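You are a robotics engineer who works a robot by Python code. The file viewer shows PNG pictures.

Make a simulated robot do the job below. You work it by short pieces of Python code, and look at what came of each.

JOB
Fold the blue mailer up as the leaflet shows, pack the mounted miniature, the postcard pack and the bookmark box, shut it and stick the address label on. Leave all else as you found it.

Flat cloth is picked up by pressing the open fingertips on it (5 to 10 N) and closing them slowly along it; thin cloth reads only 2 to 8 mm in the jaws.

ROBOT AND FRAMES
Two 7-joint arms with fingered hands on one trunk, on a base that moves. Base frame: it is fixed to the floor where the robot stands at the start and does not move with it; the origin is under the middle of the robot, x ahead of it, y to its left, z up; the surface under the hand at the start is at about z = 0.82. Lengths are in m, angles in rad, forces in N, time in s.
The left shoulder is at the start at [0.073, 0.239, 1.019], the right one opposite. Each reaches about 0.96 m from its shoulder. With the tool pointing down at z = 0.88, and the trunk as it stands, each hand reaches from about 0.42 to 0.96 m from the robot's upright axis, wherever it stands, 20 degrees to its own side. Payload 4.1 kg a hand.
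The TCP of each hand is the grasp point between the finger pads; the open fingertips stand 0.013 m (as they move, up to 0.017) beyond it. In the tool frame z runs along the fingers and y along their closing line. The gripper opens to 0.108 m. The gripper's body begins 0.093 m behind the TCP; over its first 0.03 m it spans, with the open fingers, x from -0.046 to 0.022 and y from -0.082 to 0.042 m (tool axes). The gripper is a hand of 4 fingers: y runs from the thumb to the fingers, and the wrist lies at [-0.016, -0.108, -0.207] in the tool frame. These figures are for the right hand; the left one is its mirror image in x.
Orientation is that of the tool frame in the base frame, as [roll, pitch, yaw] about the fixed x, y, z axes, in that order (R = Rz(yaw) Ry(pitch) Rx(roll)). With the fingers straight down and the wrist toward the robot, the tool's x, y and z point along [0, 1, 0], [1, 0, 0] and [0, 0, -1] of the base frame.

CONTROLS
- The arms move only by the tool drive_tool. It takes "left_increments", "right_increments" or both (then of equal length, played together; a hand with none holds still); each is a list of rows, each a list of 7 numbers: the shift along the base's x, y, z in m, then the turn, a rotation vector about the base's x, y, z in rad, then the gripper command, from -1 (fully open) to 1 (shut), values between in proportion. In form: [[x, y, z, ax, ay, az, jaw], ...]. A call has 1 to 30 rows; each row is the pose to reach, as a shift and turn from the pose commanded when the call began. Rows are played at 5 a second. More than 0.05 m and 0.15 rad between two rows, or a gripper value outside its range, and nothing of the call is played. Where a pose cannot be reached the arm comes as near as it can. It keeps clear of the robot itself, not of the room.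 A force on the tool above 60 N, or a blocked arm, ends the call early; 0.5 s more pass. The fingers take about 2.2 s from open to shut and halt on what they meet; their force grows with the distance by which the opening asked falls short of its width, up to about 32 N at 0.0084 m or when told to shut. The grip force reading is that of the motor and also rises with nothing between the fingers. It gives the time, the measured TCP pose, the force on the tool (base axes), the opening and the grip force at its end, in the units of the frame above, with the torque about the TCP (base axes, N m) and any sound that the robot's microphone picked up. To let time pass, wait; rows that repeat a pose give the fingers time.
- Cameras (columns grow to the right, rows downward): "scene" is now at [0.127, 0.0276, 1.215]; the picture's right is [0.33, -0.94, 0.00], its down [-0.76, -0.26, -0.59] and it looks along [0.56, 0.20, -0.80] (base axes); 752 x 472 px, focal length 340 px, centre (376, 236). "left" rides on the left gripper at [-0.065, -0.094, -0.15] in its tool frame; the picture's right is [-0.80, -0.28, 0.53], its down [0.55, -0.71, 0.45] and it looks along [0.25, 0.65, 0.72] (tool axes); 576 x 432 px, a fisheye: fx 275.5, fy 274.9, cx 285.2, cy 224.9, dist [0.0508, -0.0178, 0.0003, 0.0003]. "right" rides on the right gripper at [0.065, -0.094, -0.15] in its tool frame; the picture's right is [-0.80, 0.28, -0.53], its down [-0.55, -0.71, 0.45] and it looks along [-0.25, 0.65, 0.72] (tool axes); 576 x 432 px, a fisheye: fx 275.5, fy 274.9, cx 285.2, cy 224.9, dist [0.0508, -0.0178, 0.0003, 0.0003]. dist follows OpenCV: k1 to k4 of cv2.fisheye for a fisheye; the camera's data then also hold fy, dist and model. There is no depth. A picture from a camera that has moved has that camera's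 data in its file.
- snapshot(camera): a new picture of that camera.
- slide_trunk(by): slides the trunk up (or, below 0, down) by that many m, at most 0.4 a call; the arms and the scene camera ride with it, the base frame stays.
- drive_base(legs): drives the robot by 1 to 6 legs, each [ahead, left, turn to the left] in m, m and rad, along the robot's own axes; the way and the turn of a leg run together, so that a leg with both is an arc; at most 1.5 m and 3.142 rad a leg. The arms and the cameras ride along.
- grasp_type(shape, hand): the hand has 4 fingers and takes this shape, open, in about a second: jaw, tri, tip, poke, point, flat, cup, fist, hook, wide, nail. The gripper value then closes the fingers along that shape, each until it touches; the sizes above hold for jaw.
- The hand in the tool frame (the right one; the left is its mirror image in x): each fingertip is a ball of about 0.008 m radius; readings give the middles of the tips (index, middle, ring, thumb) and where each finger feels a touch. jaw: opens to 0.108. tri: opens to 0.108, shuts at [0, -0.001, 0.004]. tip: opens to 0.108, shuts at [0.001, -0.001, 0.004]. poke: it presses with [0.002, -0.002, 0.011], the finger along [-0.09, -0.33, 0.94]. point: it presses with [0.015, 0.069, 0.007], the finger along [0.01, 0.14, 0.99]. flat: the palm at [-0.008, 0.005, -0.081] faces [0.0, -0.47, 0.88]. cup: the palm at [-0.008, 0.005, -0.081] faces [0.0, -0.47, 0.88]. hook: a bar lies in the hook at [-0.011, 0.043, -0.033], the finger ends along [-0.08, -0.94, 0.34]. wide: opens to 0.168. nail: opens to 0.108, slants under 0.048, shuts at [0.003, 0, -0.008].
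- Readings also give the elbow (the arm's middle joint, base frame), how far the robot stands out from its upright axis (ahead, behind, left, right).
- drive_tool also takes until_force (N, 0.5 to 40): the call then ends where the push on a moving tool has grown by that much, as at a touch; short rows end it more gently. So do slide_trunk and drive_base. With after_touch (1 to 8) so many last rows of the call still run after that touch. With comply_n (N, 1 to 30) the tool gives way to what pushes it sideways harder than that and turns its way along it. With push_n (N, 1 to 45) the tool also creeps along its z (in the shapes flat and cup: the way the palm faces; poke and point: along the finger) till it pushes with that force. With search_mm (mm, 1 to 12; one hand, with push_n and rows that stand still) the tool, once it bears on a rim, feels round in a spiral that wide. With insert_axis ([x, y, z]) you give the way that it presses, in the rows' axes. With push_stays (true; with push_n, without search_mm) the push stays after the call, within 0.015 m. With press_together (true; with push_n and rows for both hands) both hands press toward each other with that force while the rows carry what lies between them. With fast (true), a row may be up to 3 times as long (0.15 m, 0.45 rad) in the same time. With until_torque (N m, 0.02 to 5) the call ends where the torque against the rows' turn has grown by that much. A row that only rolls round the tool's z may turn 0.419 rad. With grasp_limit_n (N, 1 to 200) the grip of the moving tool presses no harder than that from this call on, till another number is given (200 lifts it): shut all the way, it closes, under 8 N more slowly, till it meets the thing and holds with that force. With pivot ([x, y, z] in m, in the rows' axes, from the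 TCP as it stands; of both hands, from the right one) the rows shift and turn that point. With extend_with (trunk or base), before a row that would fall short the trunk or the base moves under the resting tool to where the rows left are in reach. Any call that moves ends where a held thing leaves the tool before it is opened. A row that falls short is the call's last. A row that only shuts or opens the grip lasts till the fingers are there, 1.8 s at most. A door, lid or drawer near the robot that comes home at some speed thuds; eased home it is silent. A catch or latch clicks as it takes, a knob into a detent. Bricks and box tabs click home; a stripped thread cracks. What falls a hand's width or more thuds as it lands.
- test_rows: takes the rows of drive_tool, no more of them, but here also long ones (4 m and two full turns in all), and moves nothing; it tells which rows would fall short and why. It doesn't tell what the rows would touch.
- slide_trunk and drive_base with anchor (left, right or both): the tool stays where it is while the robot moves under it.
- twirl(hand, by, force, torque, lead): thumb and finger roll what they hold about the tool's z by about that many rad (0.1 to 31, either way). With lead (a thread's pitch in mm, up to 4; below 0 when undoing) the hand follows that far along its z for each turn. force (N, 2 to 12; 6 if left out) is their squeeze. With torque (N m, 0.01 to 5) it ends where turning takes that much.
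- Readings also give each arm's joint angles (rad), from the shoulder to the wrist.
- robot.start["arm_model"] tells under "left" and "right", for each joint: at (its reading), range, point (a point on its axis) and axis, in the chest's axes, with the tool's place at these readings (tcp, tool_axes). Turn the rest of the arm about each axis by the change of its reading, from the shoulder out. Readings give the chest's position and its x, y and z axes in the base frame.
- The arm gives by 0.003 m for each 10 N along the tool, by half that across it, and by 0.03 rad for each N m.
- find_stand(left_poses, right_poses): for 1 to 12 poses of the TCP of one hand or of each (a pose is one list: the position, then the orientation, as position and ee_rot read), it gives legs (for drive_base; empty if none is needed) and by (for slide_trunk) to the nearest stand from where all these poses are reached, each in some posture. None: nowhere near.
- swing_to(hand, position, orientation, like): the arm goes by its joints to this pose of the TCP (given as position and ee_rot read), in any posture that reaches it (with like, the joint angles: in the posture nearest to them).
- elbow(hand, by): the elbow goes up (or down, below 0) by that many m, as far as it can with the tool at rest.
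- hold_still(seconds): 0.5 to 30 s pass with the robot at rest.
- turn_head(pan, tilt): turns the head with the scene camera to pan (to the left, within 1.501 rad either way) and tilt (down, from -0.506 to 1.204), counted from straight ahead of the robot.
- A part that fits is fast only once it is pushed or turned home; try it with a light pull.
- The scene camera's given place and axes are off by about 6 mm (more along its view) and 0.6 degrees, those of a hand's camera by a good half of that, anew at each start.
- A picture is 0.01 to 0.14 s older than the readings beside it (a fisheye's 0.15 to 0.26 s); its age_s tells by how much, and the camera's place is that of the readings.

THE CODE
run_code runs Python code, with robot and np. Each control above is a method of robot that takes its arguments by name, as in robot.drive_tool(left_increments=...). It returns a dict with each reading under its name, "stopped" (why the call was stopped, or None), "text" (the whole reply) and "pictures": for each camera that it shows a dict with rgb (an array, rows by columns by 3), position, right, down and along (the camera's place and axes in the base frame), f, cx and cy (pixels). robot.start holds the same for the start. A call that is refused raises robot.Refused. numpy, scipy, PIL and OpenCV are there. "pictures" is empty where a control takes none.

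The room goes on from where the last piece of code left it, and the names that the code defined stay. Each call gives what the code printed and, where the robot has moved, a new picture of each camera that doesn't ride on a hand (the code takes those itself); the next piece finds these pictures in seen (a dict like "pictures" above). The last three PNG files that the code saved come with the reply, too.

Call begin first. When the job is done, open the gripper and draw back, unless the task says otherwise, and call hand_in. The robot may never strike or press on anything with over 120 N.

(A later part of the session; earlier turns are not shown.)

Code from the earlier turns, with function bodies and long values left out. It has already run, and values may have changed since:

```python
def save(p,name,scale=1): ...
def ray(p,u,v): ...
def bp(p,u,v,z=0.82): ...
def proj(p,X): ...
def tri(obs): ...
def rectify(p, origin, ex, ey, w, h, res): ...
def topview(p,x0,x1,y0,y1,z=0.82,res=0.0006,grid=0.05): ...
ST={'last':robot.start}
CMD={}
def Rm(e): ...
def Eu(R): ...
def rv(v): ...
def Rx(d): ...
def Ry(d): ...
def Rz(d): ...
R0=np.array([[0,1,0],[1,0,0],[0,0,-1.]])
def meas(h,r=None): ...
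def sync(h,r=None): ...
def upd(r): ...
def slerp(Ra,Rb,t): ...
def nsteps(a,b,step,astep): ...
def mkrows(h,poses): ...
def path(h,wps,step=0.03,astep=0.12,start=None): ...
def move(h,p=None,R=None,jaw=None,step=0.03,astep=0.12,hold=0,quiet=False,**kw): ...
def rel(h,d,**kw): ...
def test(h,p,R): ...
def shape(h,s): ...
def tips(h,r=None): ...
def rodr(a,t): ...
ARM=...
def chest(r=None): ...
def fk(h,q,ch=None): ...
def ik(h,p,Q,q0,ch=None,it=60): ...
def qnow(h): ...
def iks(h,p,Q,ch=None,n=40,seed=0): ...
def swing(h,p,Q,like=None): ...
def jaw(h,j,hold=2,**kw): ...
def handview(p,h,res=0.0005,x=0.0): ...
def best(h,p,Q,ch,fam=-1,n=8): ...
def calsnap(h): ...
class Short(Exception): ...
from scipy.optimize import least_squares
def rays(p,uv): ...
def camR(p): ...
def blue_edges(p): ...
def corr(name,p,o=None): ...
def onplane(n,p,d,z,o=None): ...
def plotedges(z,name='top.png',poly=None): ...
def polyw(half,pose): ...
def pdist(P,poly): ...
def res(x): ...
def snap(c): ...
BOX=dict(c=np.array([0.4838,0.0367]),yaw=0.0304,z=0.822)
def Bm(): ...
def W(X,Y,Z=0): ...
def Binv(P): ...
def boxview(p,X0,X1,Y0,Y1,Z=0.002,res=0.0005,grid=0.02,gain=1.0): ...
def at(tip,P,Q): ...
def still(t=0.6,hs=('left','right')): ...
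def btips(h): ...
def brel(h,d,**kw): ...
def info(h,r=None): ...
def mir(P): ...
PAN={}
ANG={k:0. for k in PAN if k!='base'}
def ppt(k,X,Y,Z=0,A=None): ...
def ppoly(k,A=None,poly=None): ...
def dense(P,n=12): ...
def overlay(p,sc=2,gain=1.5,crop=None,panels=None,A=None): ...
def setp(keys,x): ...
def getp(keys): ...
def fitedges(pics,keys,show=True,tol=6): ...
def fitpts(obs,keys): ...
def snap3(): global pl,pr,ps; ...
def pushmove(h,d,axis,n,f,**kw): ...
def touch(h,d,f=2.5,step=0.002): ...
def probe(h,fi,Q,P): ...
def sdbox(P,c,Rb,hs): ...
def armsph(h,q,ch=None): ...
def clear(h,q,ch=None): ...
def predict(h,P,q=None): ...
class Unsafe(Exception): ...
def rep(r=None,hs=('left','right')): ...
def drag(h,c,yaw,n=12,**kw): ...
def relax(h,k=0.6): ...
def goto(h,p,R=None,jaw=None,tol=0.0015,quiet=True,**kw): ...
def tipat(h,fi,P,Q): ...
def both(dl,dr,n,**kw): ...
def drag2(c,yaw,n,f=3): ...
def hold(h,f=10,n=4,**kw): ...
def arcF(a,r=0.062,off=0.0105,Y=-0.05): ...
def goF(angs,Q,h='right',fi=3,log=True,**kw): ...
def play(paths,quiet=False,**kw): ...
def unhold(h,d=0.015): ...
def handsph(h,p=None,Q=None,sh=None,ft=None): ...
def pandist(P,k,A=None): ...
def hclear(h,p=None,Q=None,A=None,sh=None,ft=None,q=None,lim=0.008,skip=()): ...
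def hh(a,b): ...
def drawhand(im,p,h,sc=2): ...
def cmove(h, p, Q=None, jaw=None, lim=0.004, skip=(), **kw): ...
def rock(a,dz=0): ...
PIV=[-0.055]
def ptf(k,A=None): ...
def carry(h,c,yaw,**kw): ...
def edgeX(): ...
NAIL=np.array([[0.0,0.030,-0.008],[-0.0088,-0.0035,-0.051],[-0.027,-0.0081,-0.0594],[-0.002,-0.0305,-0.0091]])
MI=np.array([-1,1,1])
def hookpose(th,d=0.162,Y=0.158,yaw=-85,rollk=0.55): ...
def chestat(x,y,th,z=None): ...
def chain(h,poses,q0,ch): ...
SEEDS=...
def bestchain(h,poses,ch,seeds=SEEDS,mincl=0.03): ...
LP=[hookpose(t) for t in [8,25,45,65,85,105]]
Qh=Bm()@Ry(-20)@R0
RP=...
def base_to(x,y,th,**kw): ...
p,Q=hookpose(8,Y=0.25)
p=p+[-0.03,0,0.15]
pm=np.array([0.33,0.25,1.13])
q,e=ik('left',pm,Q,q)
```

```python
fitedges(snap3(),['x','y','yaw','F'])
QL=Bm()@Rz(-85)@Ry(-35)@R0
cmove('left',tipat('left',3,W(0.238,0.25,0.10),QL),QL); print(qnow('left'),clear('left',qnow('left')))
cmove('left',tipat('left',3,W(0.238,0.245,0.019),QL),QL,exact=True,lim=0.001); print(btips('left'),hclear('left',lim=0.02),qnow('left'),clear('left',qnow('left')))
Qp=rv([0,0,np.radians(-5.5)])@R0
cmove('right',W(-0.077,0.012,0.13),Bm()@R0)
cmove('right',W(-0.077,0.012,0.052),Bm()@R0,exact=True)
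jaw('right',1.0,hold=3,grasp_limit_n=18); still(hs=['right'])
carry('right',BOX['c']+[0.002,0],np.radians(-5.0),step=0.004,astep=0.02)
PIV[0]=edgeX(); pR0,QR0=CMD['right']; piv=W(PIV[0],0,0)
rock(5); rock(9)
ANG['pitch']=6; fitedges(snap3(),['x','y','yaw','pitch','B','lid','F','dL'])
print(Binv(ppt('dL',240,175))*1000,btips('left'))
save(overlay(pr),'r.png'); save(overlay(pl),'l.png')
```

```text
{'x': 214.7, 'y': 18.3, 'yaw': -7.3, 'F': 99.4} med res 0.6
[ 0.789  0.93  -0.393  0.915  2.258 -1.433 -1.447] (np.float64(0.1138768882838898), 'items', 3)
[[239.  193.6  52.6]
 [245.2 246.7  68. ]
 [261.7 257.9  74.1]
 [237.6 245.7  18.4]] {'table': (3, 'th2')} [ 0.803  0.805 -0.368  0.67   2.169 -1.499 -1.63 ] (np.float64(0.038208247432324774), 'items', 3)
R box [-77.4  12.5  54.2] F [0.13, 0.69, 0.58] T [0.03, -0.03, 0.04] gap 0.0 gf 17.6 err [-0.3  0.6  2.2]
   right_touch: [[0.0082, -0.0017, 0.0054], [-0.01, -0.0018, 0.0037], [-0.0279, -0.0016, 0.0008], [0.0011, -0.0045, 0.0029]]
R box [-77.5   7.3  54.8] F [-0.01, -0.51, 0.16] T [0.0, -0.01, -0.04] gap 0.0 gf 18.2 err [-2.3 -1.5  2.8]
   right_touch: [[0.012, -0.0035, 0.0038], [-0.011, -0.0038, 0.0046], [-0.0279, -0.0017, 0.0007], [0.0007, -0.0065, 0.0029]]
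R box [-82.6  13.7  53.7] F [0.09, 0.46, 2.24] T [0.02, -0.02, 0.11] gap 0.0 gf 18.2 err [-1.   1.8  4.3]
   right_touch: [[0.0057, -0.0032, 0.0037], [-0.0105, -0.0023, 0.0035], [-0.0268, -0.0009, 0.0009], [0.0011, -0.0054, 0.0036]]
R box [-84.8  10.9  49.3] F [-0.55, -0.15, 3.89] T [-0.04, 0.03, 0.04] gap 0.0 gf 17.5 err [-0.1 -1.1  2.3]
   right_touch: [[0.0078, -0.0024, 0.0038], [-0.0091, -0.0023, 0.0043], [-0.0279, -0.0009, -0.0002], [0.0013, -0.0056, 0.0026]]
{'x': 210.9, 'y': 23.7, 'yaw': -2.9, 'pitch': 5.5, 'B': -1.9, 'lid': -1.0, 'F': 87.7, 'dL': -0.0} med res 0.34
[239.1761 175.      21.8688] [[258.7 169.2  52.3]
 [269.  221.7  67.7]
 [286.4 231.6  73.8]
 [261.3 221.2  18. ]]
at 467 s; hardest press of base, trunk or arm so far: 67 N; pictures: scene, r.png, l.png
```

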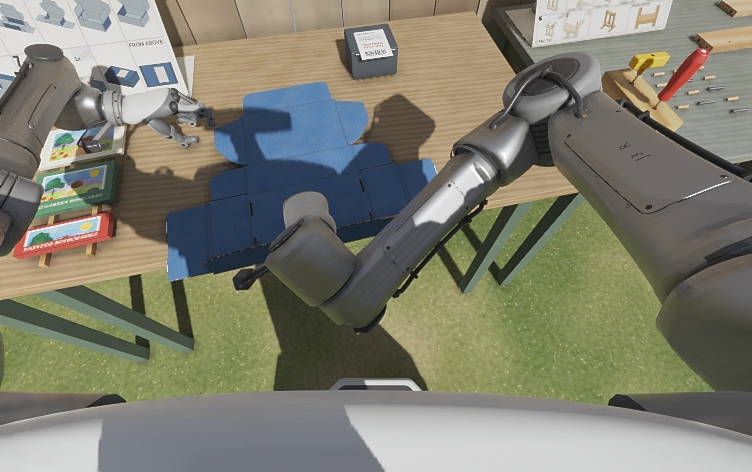

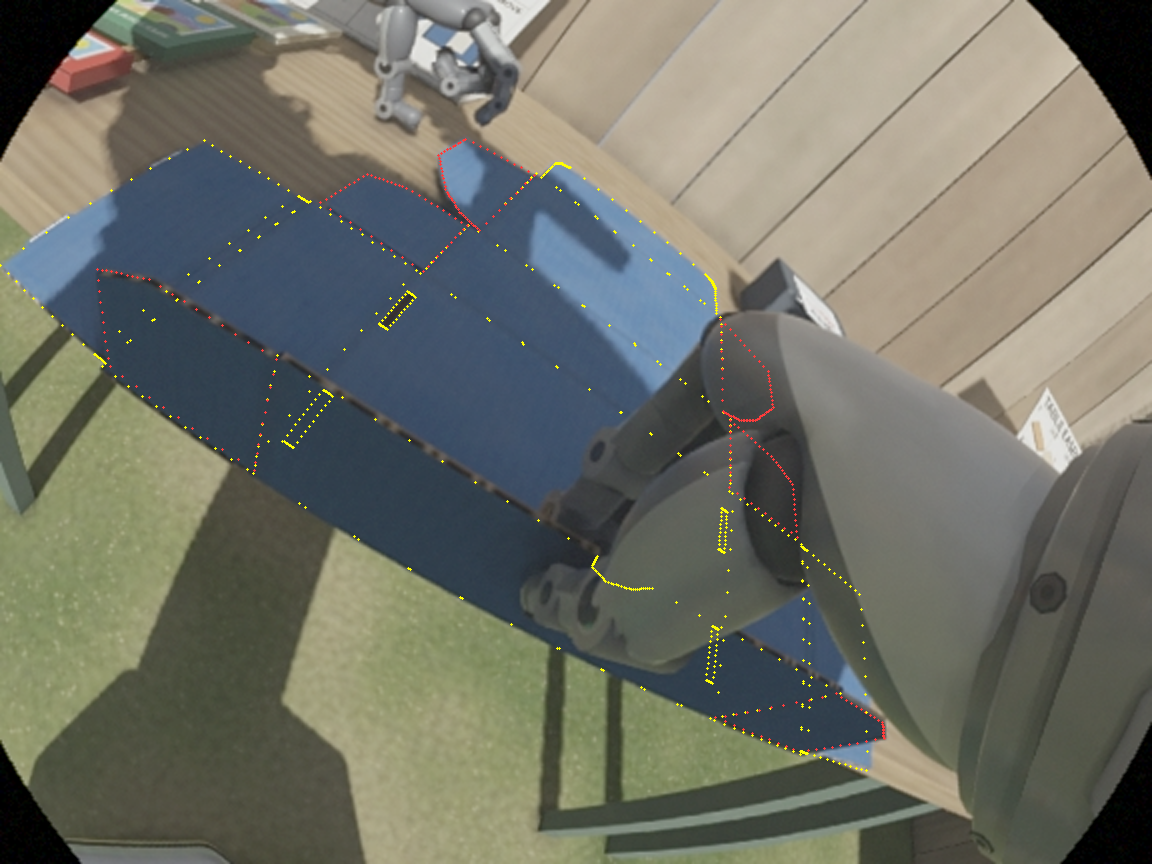

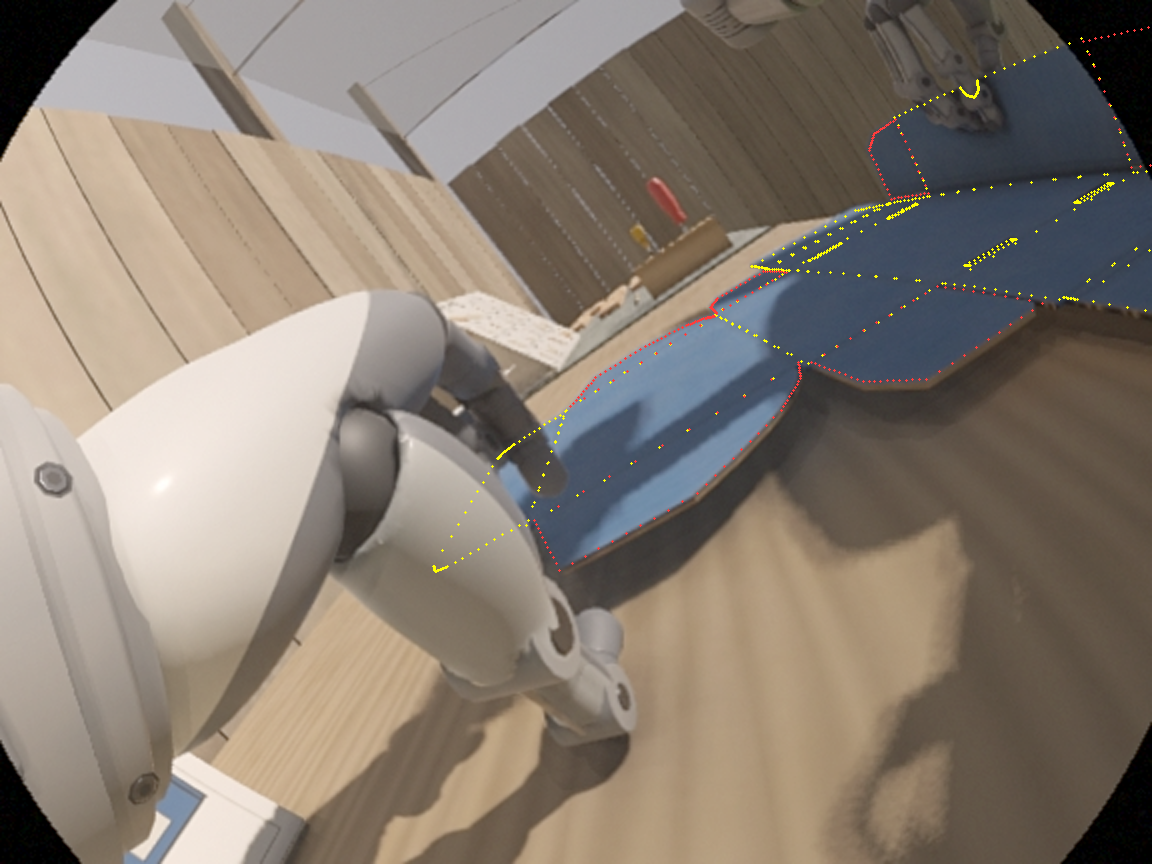

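```python
for a,dz in [(10.5,-0.0006),(11.5,-0.0012),(12.5,-0.0018)]:
    rock(a,dz); fitedges(snap3(),['x','y','yaw','pitch','B','lid','F','dL'])
    z=Binv(ppt('dL',240,175))[2]; print('flap',z)
    if z>0.031: break
QL=Bm()@Rz(-85)@Ry(-35)@R0
tz=max(0.0185,z-0.017)
cmove('left',tipat('left',3,W(0.240,0.20,tz),QL),QL,lim=0.0,step=0.01)
cmove('left',tipat('left',3,W(0.240,0.157,tz),QL),QL,exact=True,lim=0.0,step=0.01); print(btips('left'),hclear('left',lim=0.02))
snap3(); save(overlay(pr),'r.png'); save(overlay(pl),'l.png')
```

```text
R box [-79.3   9.5  49.2] F [-0.73, 1.41, 3.51] T [-0.03, 0.03, 0.06] gap 0.0 gf 17.6 err [ 0.1 -0.3  3.6]
   right_touch: [[0.0078, -0.0027, 0.0043], [-0.0098, -0.0021, 0.0039], [-0.0286, -0.0017, 0.0], [0.0009, -0.006, 0.0031]]
{'x': 210.6, 'y': 22.9, 'yaw': -2.9, 'pitch': 6.1, 'B': -1.8, 'lid': -1.0, 'F': 86.7, 'dL': -0.2} med res 0.43
flap 0.02499212746015378
R box [-79.6   9.2  49.3] F [-1.68, 1.09, 4.11] T [-0.05, 0.03, 0.07] gap 0.0 gf 17.9 err [ 0.4 -1.3  5. ]
   right_touch: [[0.0077, -0.003, 0.0031], [-0.0102, -0.002, 0.0042], [-0.0286, -0.0016, 0.0007], [0.002, -0.006, 0.0031]]
{'x': 210.0, 'y': 22.7, 'yaw': -2.9, 'pitch': 7.9, 'B': -1.5, 'lid': -0.8, 'F': 88.2, 'dL': -0.3} med res 0.53
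flap 0.03529273547681211
[[242.4 104.3  51.8]
 [248.4 157.4  67.2]
 [264.9 168.7  73.3]
 [240.8 156.3  17.5]] {'lid': (6, 'idx3'), 'dL': (7, 'idx3'), 'table': (2, 'th2')}
at 473 s; hardest press of base, trunk or arm so far: 67 N; pictures: scene, r.png, l.png
```

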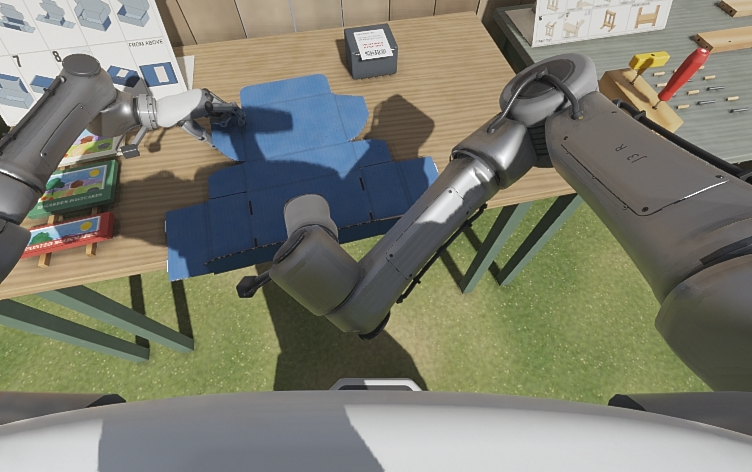

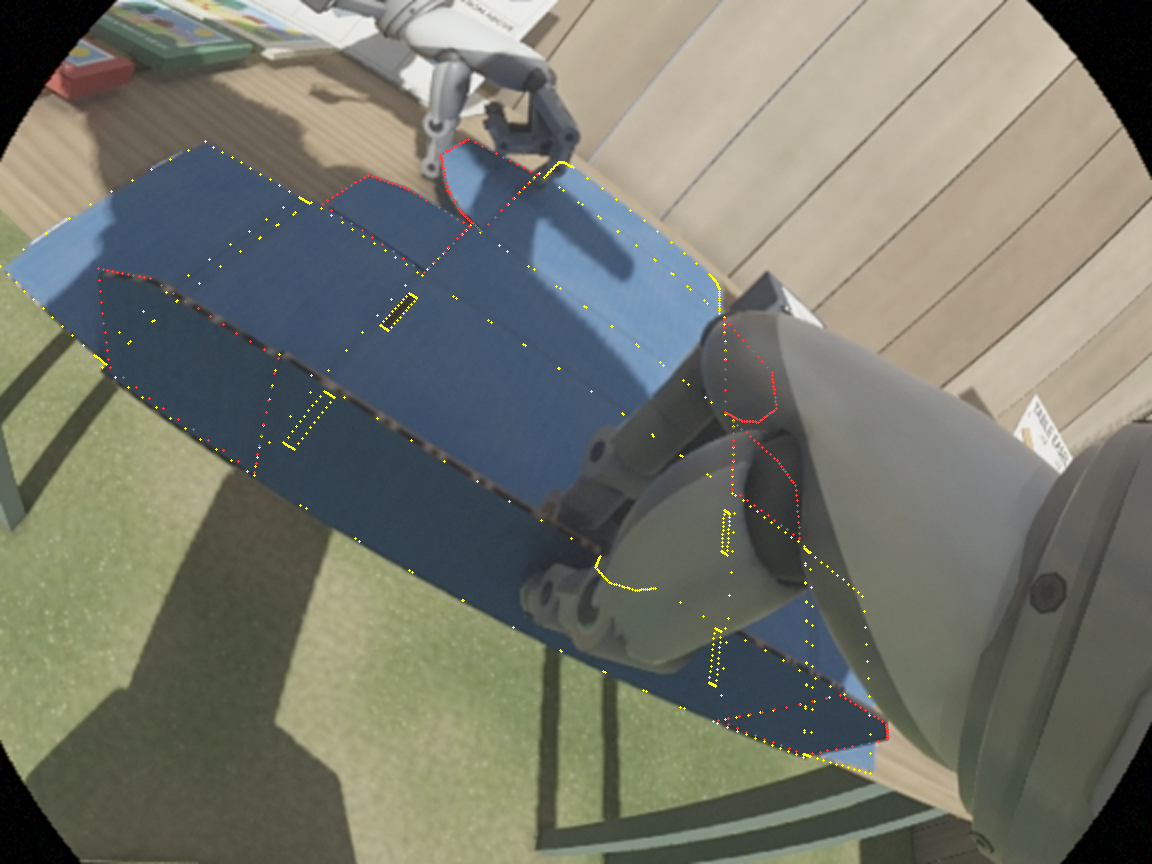

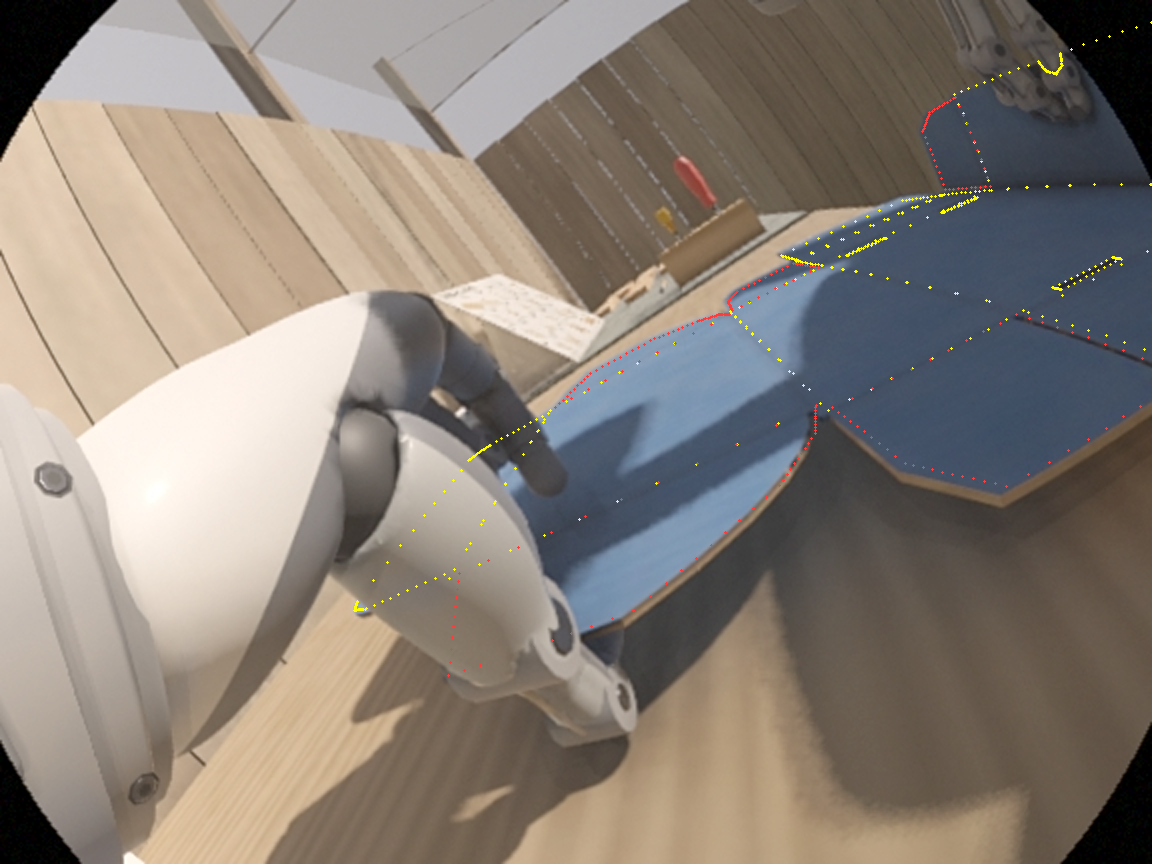

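```python
rock(9,0.0005); rock(7.5,0.002); info('left')
jaw('right',0.0,hold=3); sync('right')
fitedges(snap3(),['x','y','yaw','pitch','B','lid','F','dL']); info('left')
cmove('right',CMD['right'][0]+[0.015,0,0.075],lim=0.002); shape('right','poke'); sync('right')
Qh=Bm()@Ry(-20)@R0
cmove('right',tipat('right',0,W(0.035,0.02,0.125),Qh),Qh)
fitedges(snap3(),['x','y','yaw','pitch','B','lid','F','dL']); info('left')
cmove('right',tipat('right',0,W(0.038,0.02,0.035),Qh),Qh,exact=True); print(hclear('right',lim=0.02),hclear('right',tipat('right',0,W(0.038,0.02,0.011),Qh),Qh,lim=0.02))
snap3(); save(overlay(pr),'r.png'); save(overlay(pl),'l.png')
```

```text
R box [-77.1   9.   50.2] F [-0.43, 0.16, 0.15] T [-0.05, 0.06, 0.03] gap 0.0 gf 17.8 err [ 0.3 -1.7  2.6]
   left_touch: [-, -, -, [0.0011, -0.0271, -0.0153]] | right_touch: [[0.0078, -0.0039, 0.0041], [-0.0097, -0.0023, 0.0032], [-0.0278, -0.0022, -0.0001], [0.001, -0.0059, 0.0029]]
R box [-75.9  11.1  51.5] F [-0.23, 0.0, -0.23] T [0.01, 0.01, 0.01] gap 0.0 gf 17.8 err [0.3 0.3 1.5]
   left_touch: [-, -, -, [0.0013, -0.0268, -0.0152]] | right_touch: [[0.0078, -0.0027, 0.0034], [-0.0099, -0.002, 0.0041], [-0.0278, -0.0022, -0.0003], [0.0013, -0.005, 0.0032]]
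L [241.5 125.1  28. ] F [-0.01, -0.1, -0.61] idx [242.6 104.2  51.5] th [241.6 155.   18.1] touch [None, None, None, [0.0013, -0.0268, -0.0152]] None
{'x': 211.2, 'y': 23.8, 'yaw': -3.6, 'pitch': 7.2, 'B': -3.3, 'lid': 0.1, 'F': 91.4, 'dL': 1.2} med res 0.44
L [238.8 127.   28. ] F [0.01, -0.06, -0.43] idx [240.1 106.1  51.5] th [237.9 158.   17.1] touch [None, None, None, [0.0004, -0.0268, -0.0137]] None
{'x': 211.8, 'y': 22.7, 'yaw': -3.5, 'pitch': 7.9, 'B': -3.4, 'lid': -0.7, 'F': 91.8, 'dL': 1.6} med res 0.54
L [237.6 127.3  30.6] F [0.1, -1.0, 0.0] idx [238.9 106.4  54.1] th [235.8 157.4  21.5] touch [None, None, None, [0.0004, -0.0251, -0.0158]] None
{'base': (13, 'idx3')} {'base': (-7, 'idx3'), 'table': (3, 'idx3')}
at 484 s; hardest press of base, trunk or arm so far: 67 N; pictures: scene, r.png, l.png
```

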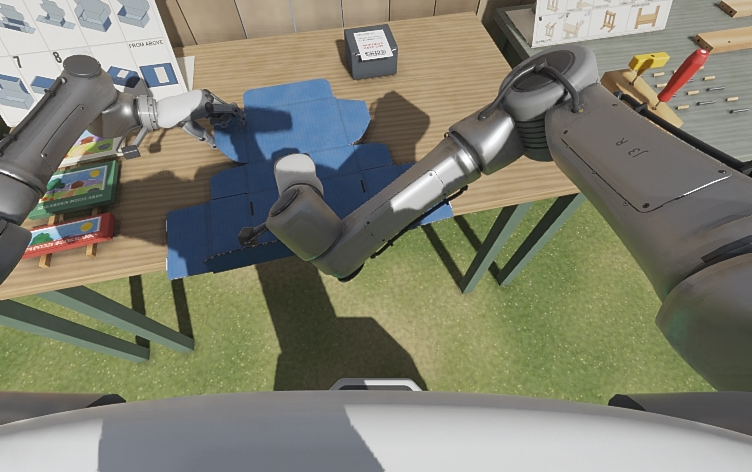

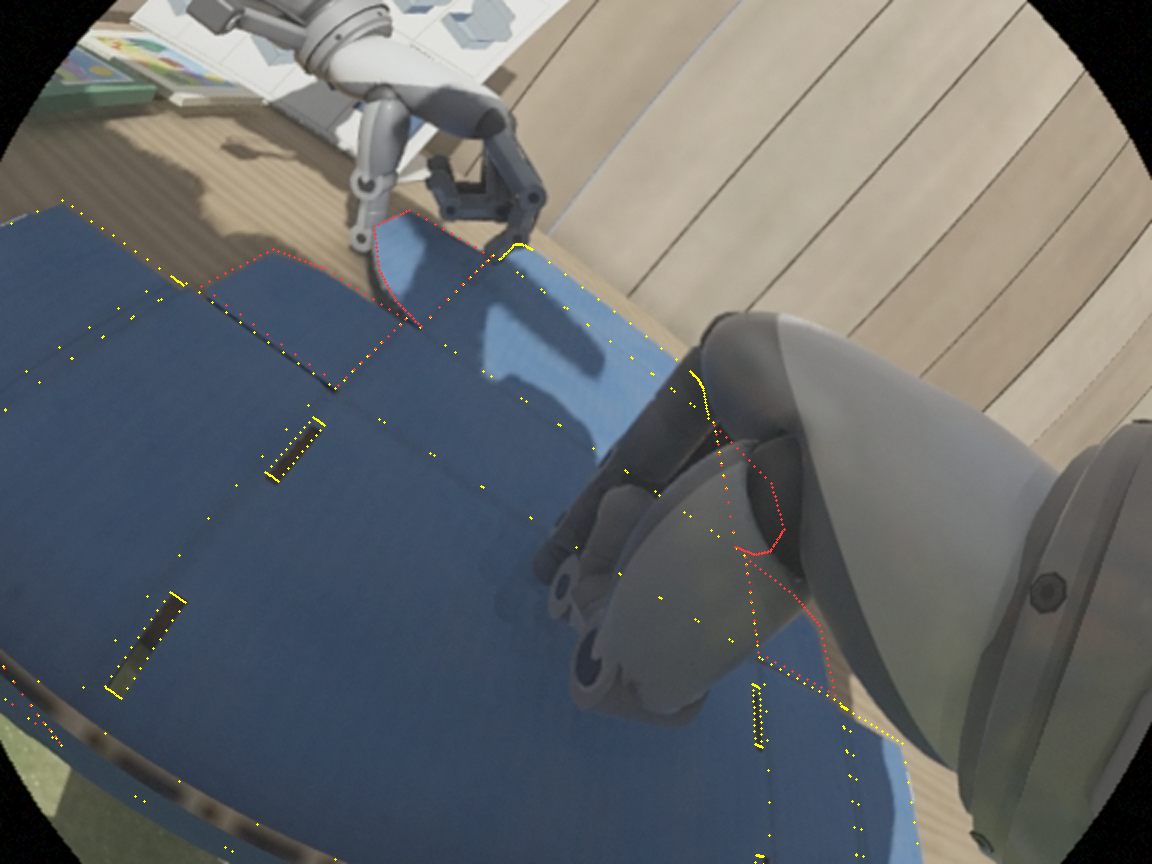

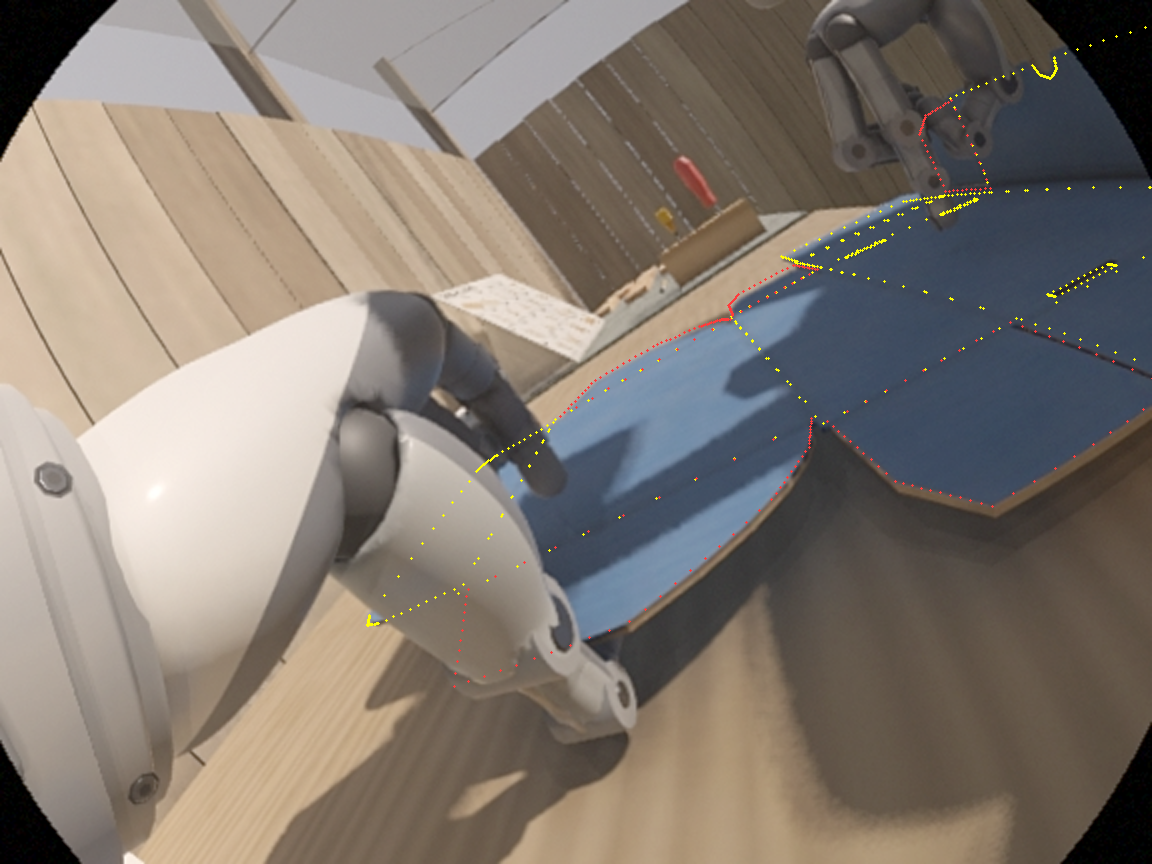

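```python
move('right',tipat('right',0,W(0.038,0.02,0.015),Qh),Qh,step=0.004,quiet=True); touch('right',[0,0,-0.01],3); hold('right',16,n=6); info('right'); info('left')
ANG.update(pitch=0,B=8,lid=3,dL=3); fitedges(snap3(),['x','y','yaw','B','lid','dL'])
def goB(ths,**kw):
    for th in ths:
        p,Q=hookpose(th,**kw); r=move('left',p,Q,step=0.012,astep=0.06,hold=2,quiet=True); a=np.radians(th); F=np.array(r['left_mean force'])@Bm()
        print(th,'Fn',round(F@[np.sin(a),0,-np.cos(a)],2),'F',F.round(1),'tip',btips('left')[3],'touch',[i for i,t in enumerate(r.get('left_touch') or []) if t is not None],'RF',r['right_mean force'])
        if np.linalg.norm(F)>8: print('big'); break
goB([20,30,40,50],Y=0.156)
ANG.update(B=38,lid=12,dL=12); fitedges(snap3(),['x','y','yaw','B','lid','dL']); print(hclear('left'),hclear('right'),qnow('left'))
save(overlay(pr),'r.png'); save(overlay(pl),'l.png')
```

```text
R [37.2 18.7 10.2] F [-0.36, -1.04, 12.99] idx [37.4 21.8  7.3] th [17.9 24.3 51.6] touch [[0.0055, 0.0029, 0.011], None, None, None] None
L [236.5 127.5  28.9] F [0.19, 0.47, -1.1] idx [237.8 106.7  52.4] th [234.5 157.   18.4] touch [None, None, None, [-0.0001, -0.0253, -0.0149]] None
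{'x': 254.2, 'y': 17.4, 'yaw': 5.3, 'B': 27.6, 'lid': -30.4, 'dL': 1.8} med res 4.12
20 Fn 0.29 F [ 0.3 -0.1 -0.2] tip [232.7 154.8  46.1] touch [] RF [-1.31, -1.37, 15.69]
30 Fn -0.01 F [-0.1 -0.  -0.1] tip [223.3 154.8  73.8] touch [] RF [-2.59, -1.91, 16.35]
40 Fn -0.23 F [0.2 0.1 0.4] tip [207.8 156.7  97.5] touch [] RF [-1.12, -1.44, 15.15]
50 Fn -0.81 F [-0.5  0.1  0.6] tip [188.6 155.8 117.7] touch [] RF [-2.28, -1.03, 15.61]
{'x': 253.4, 'y': 21.9, 'yaw': 6.8, 'B': 46.1, 'lid': -62.2, 'dL': -10.5} med res 4.8
{} {'base': (-1, 'idx3'), 'F': (-15, 'th1'), 'table': (1, 'idx3')} [ 0.387  1.129 -0.333  1.747  2.152 -0.667 -1.389]
at 495 s; hardest press of base, trunk or arm so far: 67 N; pictures: scene, r.png, l.png
```

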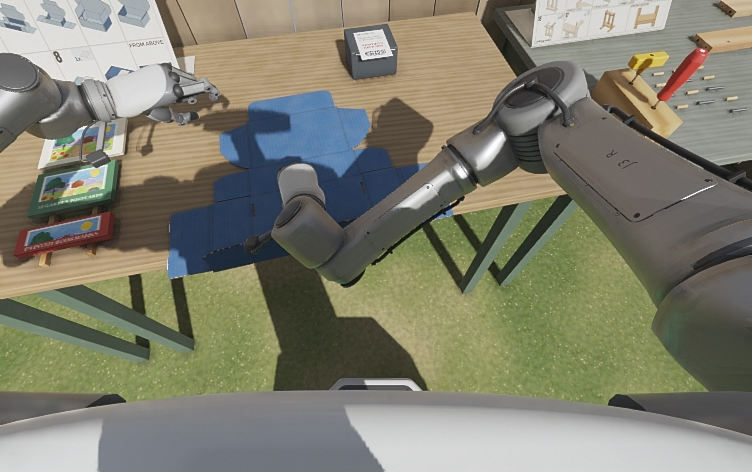

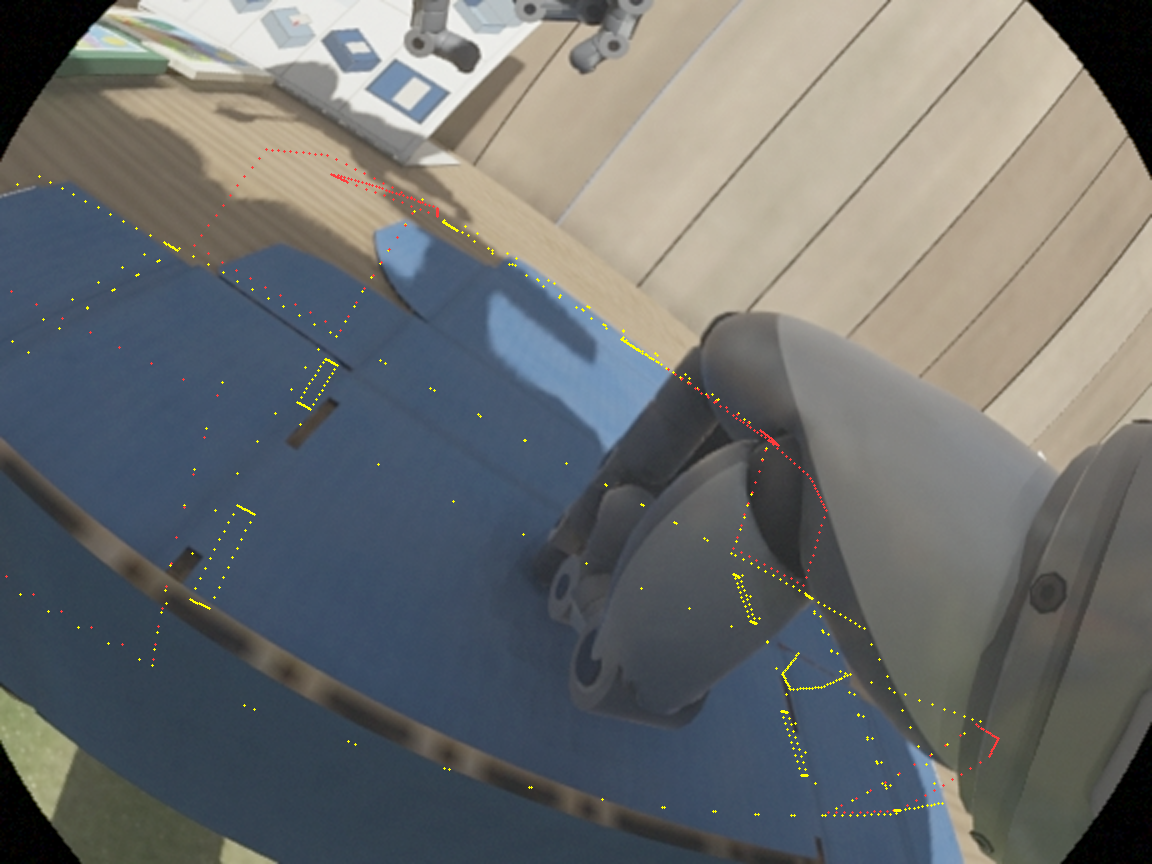

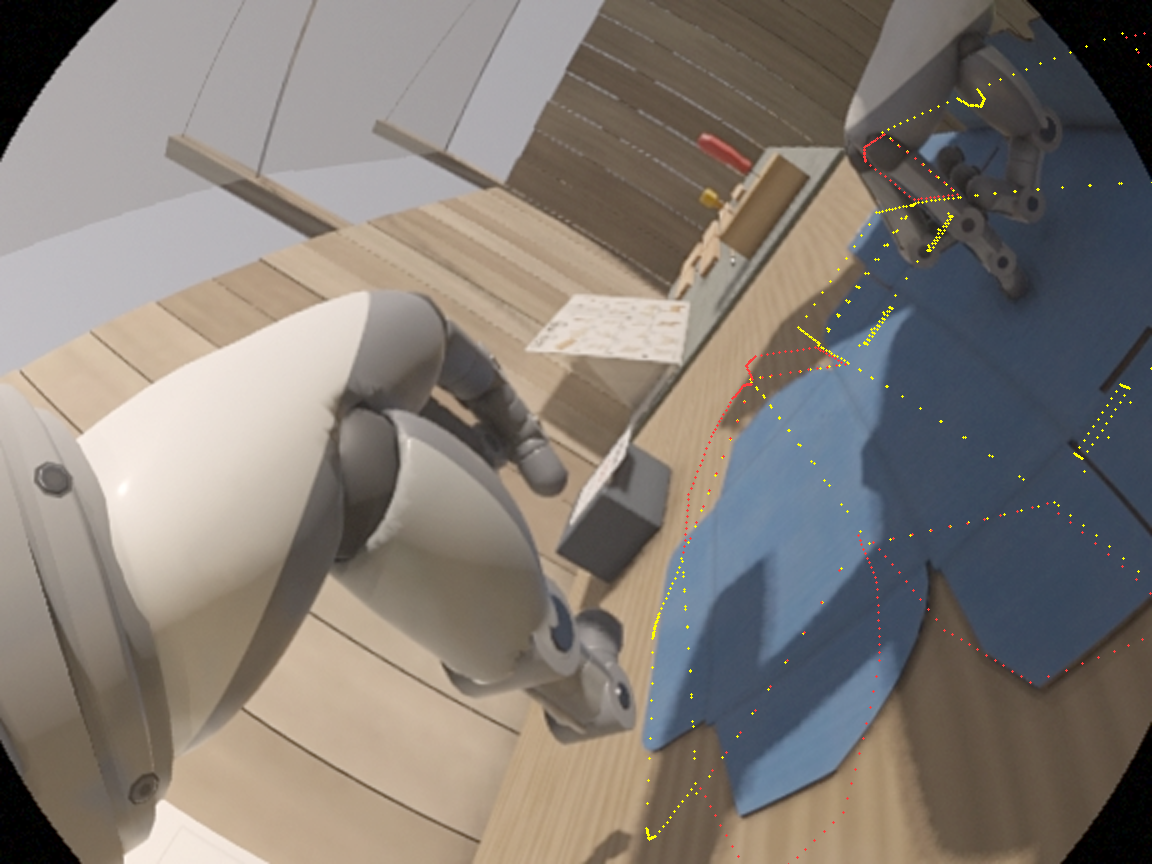

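```python
class BadFit(Exception): pass
def fitedges(pics,keys,show=True,maxres=1.6,maxd=None,scales=(4,1.2)):
    E=[(p,blue_edges(p)[::2]) for p in pics]; x0=getp(keys)
    sig=np.array([6 if k in('x','y') else 3 if k=='yaw' else 15 for k in keys],float)
    def f(x):
        setp(keys,x); out=[]
        PP=[dense(ppoly(k),3) for k in PAN]
        for p,e in E:
            if len(e)==0: continue
            ds=[]
            for P in PP:
                q=proj(p,P); d=np.abs(pdist(e,q)); 
                A=q;B=np.roll(q,-1,0); c=((A[:,1]>e[:,1:2])!=(B[:,1]>e[:,1:2]))&(e[:,0:1]<(B[:,0]-A[:,0])*(e[:,1:2]-A[:,1])/(B[:,1]-A[:,1]+1e-12)+A[:,0])
                ds.append(np.where(c.sum(1)%2==1,-d,d))
            out.append(np.min(ds,0))
        out.append((x-x0)/sig*0.8)
        return np.concatenate(out)
    x=x0
    for fs in scales:
        s=least_squares(lambda d:f(x+d*sig/6),np.zeros(len(x)),loss='cauchy',f_scale=fs,max_nfev=15); x=x+s.x*sig/6
    setp(keys,x); m=float(np.median(np.abs(s.fun)))
    if show: print(dict(zip(keys,np.round(x,1).tolist())),'med res',round(m,2))
    if m>maxres or (np.abs(x-x0)/sig).max()>(maxd or 3):
        setp(keys,x0); raise BadFit('fit rejected')
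BOX['c']=np.array([0.212,0.023]); BOX['yaw']=np.radians(-3.5); ANG.update(pitch=0,B=0,lid=0,dL=0,F=92)
unhold('right'); cmove('right',CMD['right'][0]+[0,0,0.10]); shape('right','jaw'); jaw('right',0.0); sync('right')
fitedges(snap3(),['x','y','yaw','F'])
save(overlay(pr),'r.png'); save(overlay(pl),'l.png')
```

```text
{'x': 212.9, 'y': 20.1, 'yaw': -3.3, 'F': 86.6} med res 0.82
at 500 s; hardest press of base, trunk or arm so far: 67 N; pictures: scene, r.png, l.png
```

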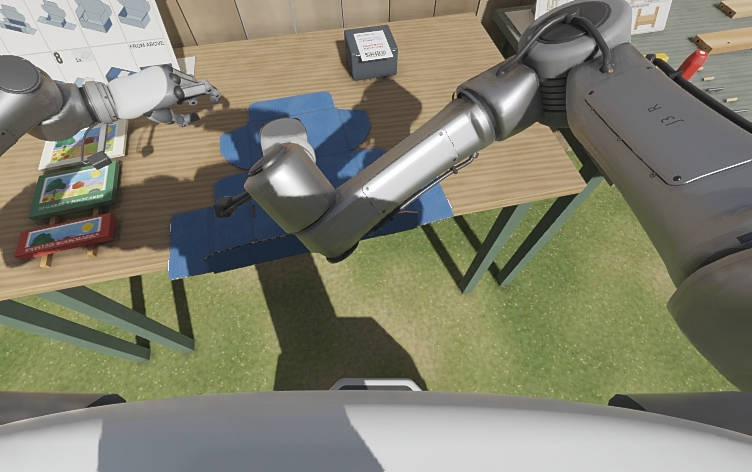

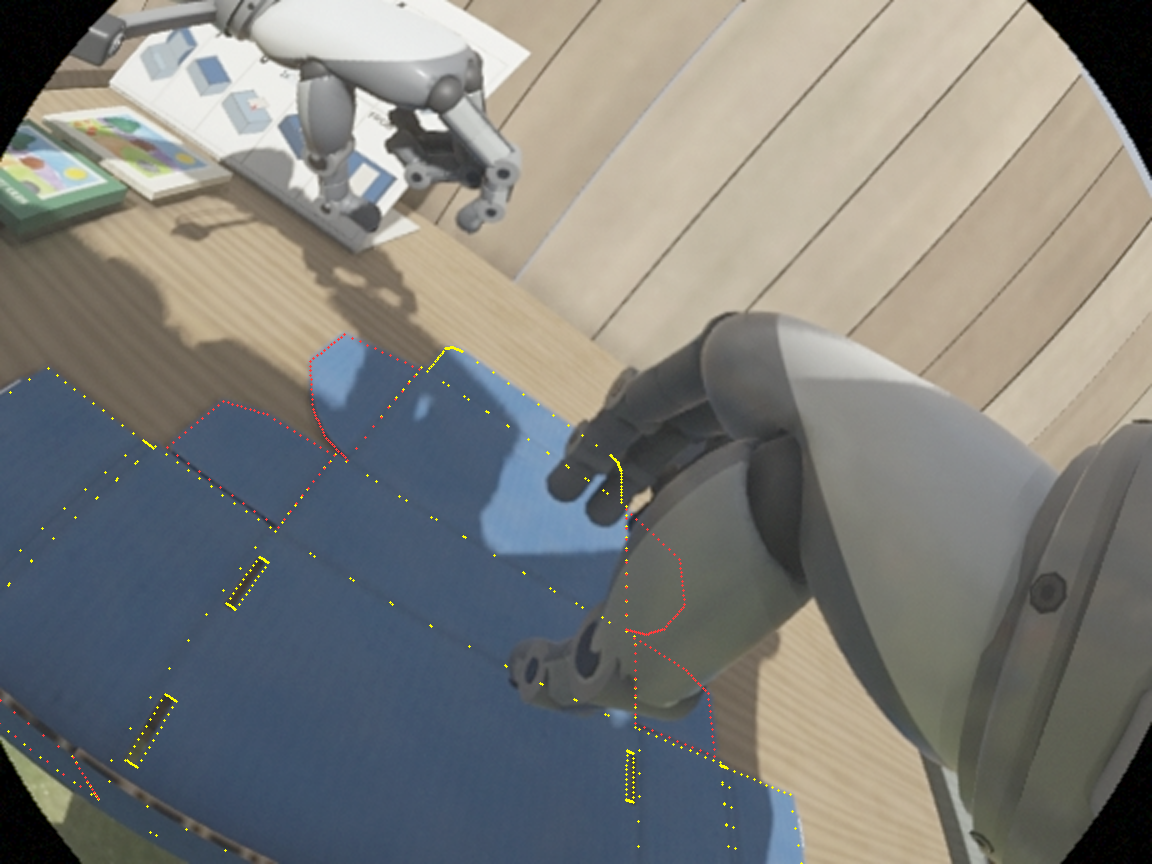

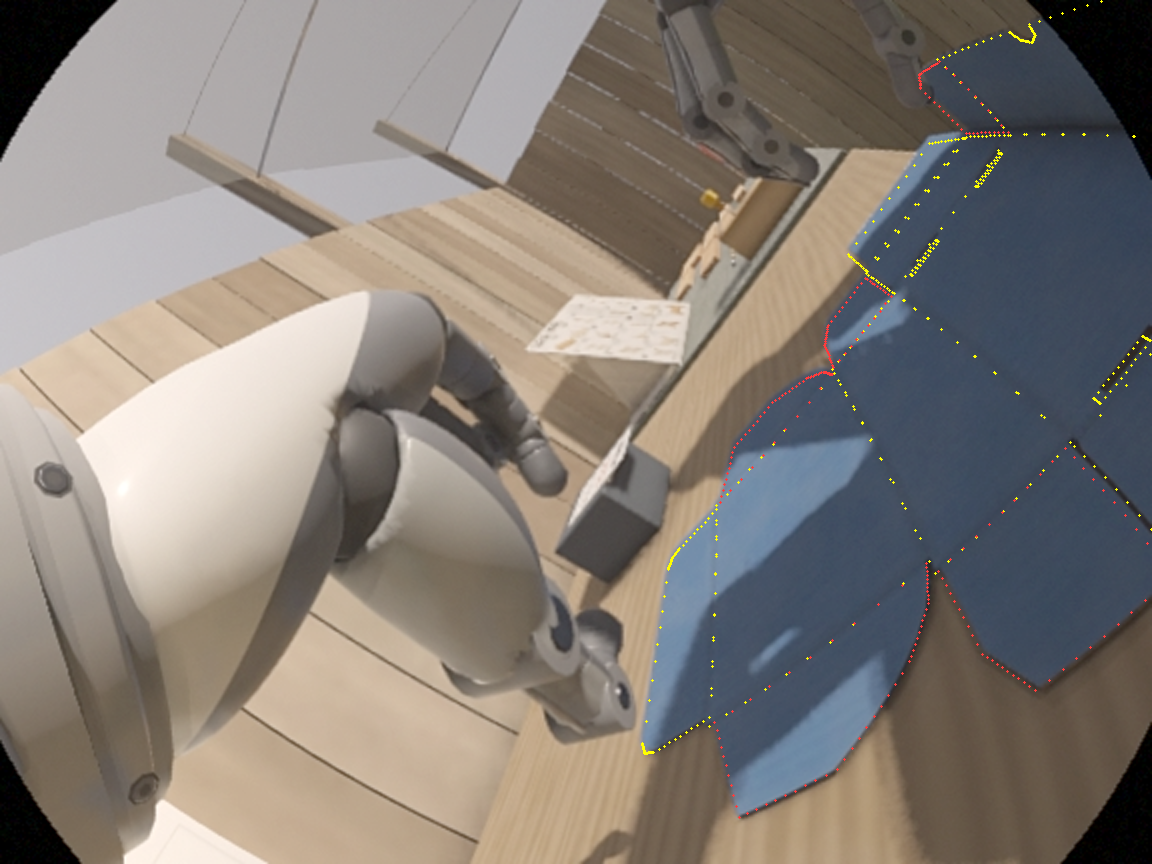

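```python
QL=Bm()@Rz(-85)@Ry(-35)@R0
cmove('left',tipat('left',3,W(0.238,0.24,0.10),QL),QL)
cmove('left',tipat('left',3,W(0.238,0.24,0.019),QL),QL,exact=True,lim=0.001); print(qnow('left'),clear('left',qnow('left')))
cmove('right',W(-0.079,0.012,0.13),Bm()@R0)
cmove('right',W(-0.079,0.012,0.052),Bm()@R0,exact=True)
jaw('right',1.0,hold=3,grasp_limit_n=18); still(hs=['right'])
PIV[0]=edgeX(); pR0,QR0=CMD['right']; piv=W(PIV[0],0,0); print(PIV)
rock(5); ANG['pitch']=3
for a,dz in [(8,0),(9.5,-0.0005),(10.5,-0.001),(11.5,-0.0015),(12.5,-0.002),(13,-0.0028)]:
    rock(a,dz); fitedges(snap3(),['x','y','yaw','pitch','B','lid','F','dL'])
    z=Binv(ppt('dL',240,175))[2]; print('flap',z)
    if z>0.031: break
assert 0.031<z<0.05
QL=Bm()@Rz(-85)@Ry(-35)@R0
tz=max(0.0185,z-0.017)
cmove('left',tipat('left',3,W(0.240,0.235,tz),QL),QL,lim=0.0,step=0.01)
cmove('left',tipat('left',3,W(0.240,0.157,tz),QL),QL,exact=True,lim=0.0,step=0.01); print(btips('left'),hclear('left',lim=0.02))
snap3(); save(overlay(pl),'l.png')
```

```text
[ 0.656  0.899 -0.375  0.932  2.253 -1.342 -1.536] (np.float64(0.03454017954172278), 'items', 3)
R box [-78.   12.1  53. ] F [0.48, 0.16, 0.05] T [0.0, 0.0, 0.05] gap 0.0 gf 17.8 err [1. 0. 1.]
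   right_touch: [[0.0091, -0.0004, 0.0028], [-0.0098, -0.0023, 0.0041], [-0.0273, -0.0016, -0.0004], [0.0011, -0.0042, 0.0022]]
[np.float64(-0.04538501164585899)]
R box [-83.3  11.8  50.4] F [0.38, -0.96, 2.76] T [-0.03, 0.01, 0.07] gap 0.0 gf 18.6 err [ 0.1 -0.2  1.5]
   right_touch: [[0.0096, -0.0011, 0.0034], [-0.0104, -0.0015, 0.0039], [-0.0267, -0.0031, -0.0001], [0.0013, -0.0041, 0.0029]]
R box [-87.   11.   48.3] F [0.28, -0.75, 2.89] T [-0.03, 0.01, 0.06] gap 0.0 gf 17.9 err [-1.1 -1.   1.5]
   right_touch: [[0.009, -0.0011, 0.0034], [-0.01, -0.0021, 0.0031], [-0.0271, -0.0031, -0.0002], [0.0009, -0.0048, 0.0023]]
{'x': 207.4, 'y': 19.9, 'yaw': -5.5, 'pitch': 6.3, 'B': -2.3, 'lid': -1.2, 'F': 86.4, 'dL': 0.0} med res 0.37
flap 0.02377328469267359
R box [-82.7   8.9  46.5] F [-0.66, 0.09, 3.68] T [-0.03, 0.0, 0.06] gap 0.0 gf 18.1 err [-0.8 -0.8  1.3]
   right_touch: [[0.0093, -0.0012, 0.0037], [-0.0098, -0.0018, 0.0034], [-0.0272, -0.0029, 0.0001], [0.0008, -0.0054, 0.0012]]
{'x': 206.1, 'y': 19.9, 'yaw': -5.6, 'pitch': 8.1, 'B': -1.5, 'lid': -1.8, 'F': 86.1, 'dL': -0.1} med res 0.6
flap 0.03400331086764197
[[241.4 106.9  53. ]
 [247.1 160.   68.4]
 [263.6 171.4  74.4]
 [239.9 158.1  18.7]] {'lid': (9, 'idx3'), 'dL': (5, 'th3'), 'table': (3, 'th2')}
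at 520 s; hardest press of base, trunk or arm so far: 67 N; pictures: scene, l.png
```

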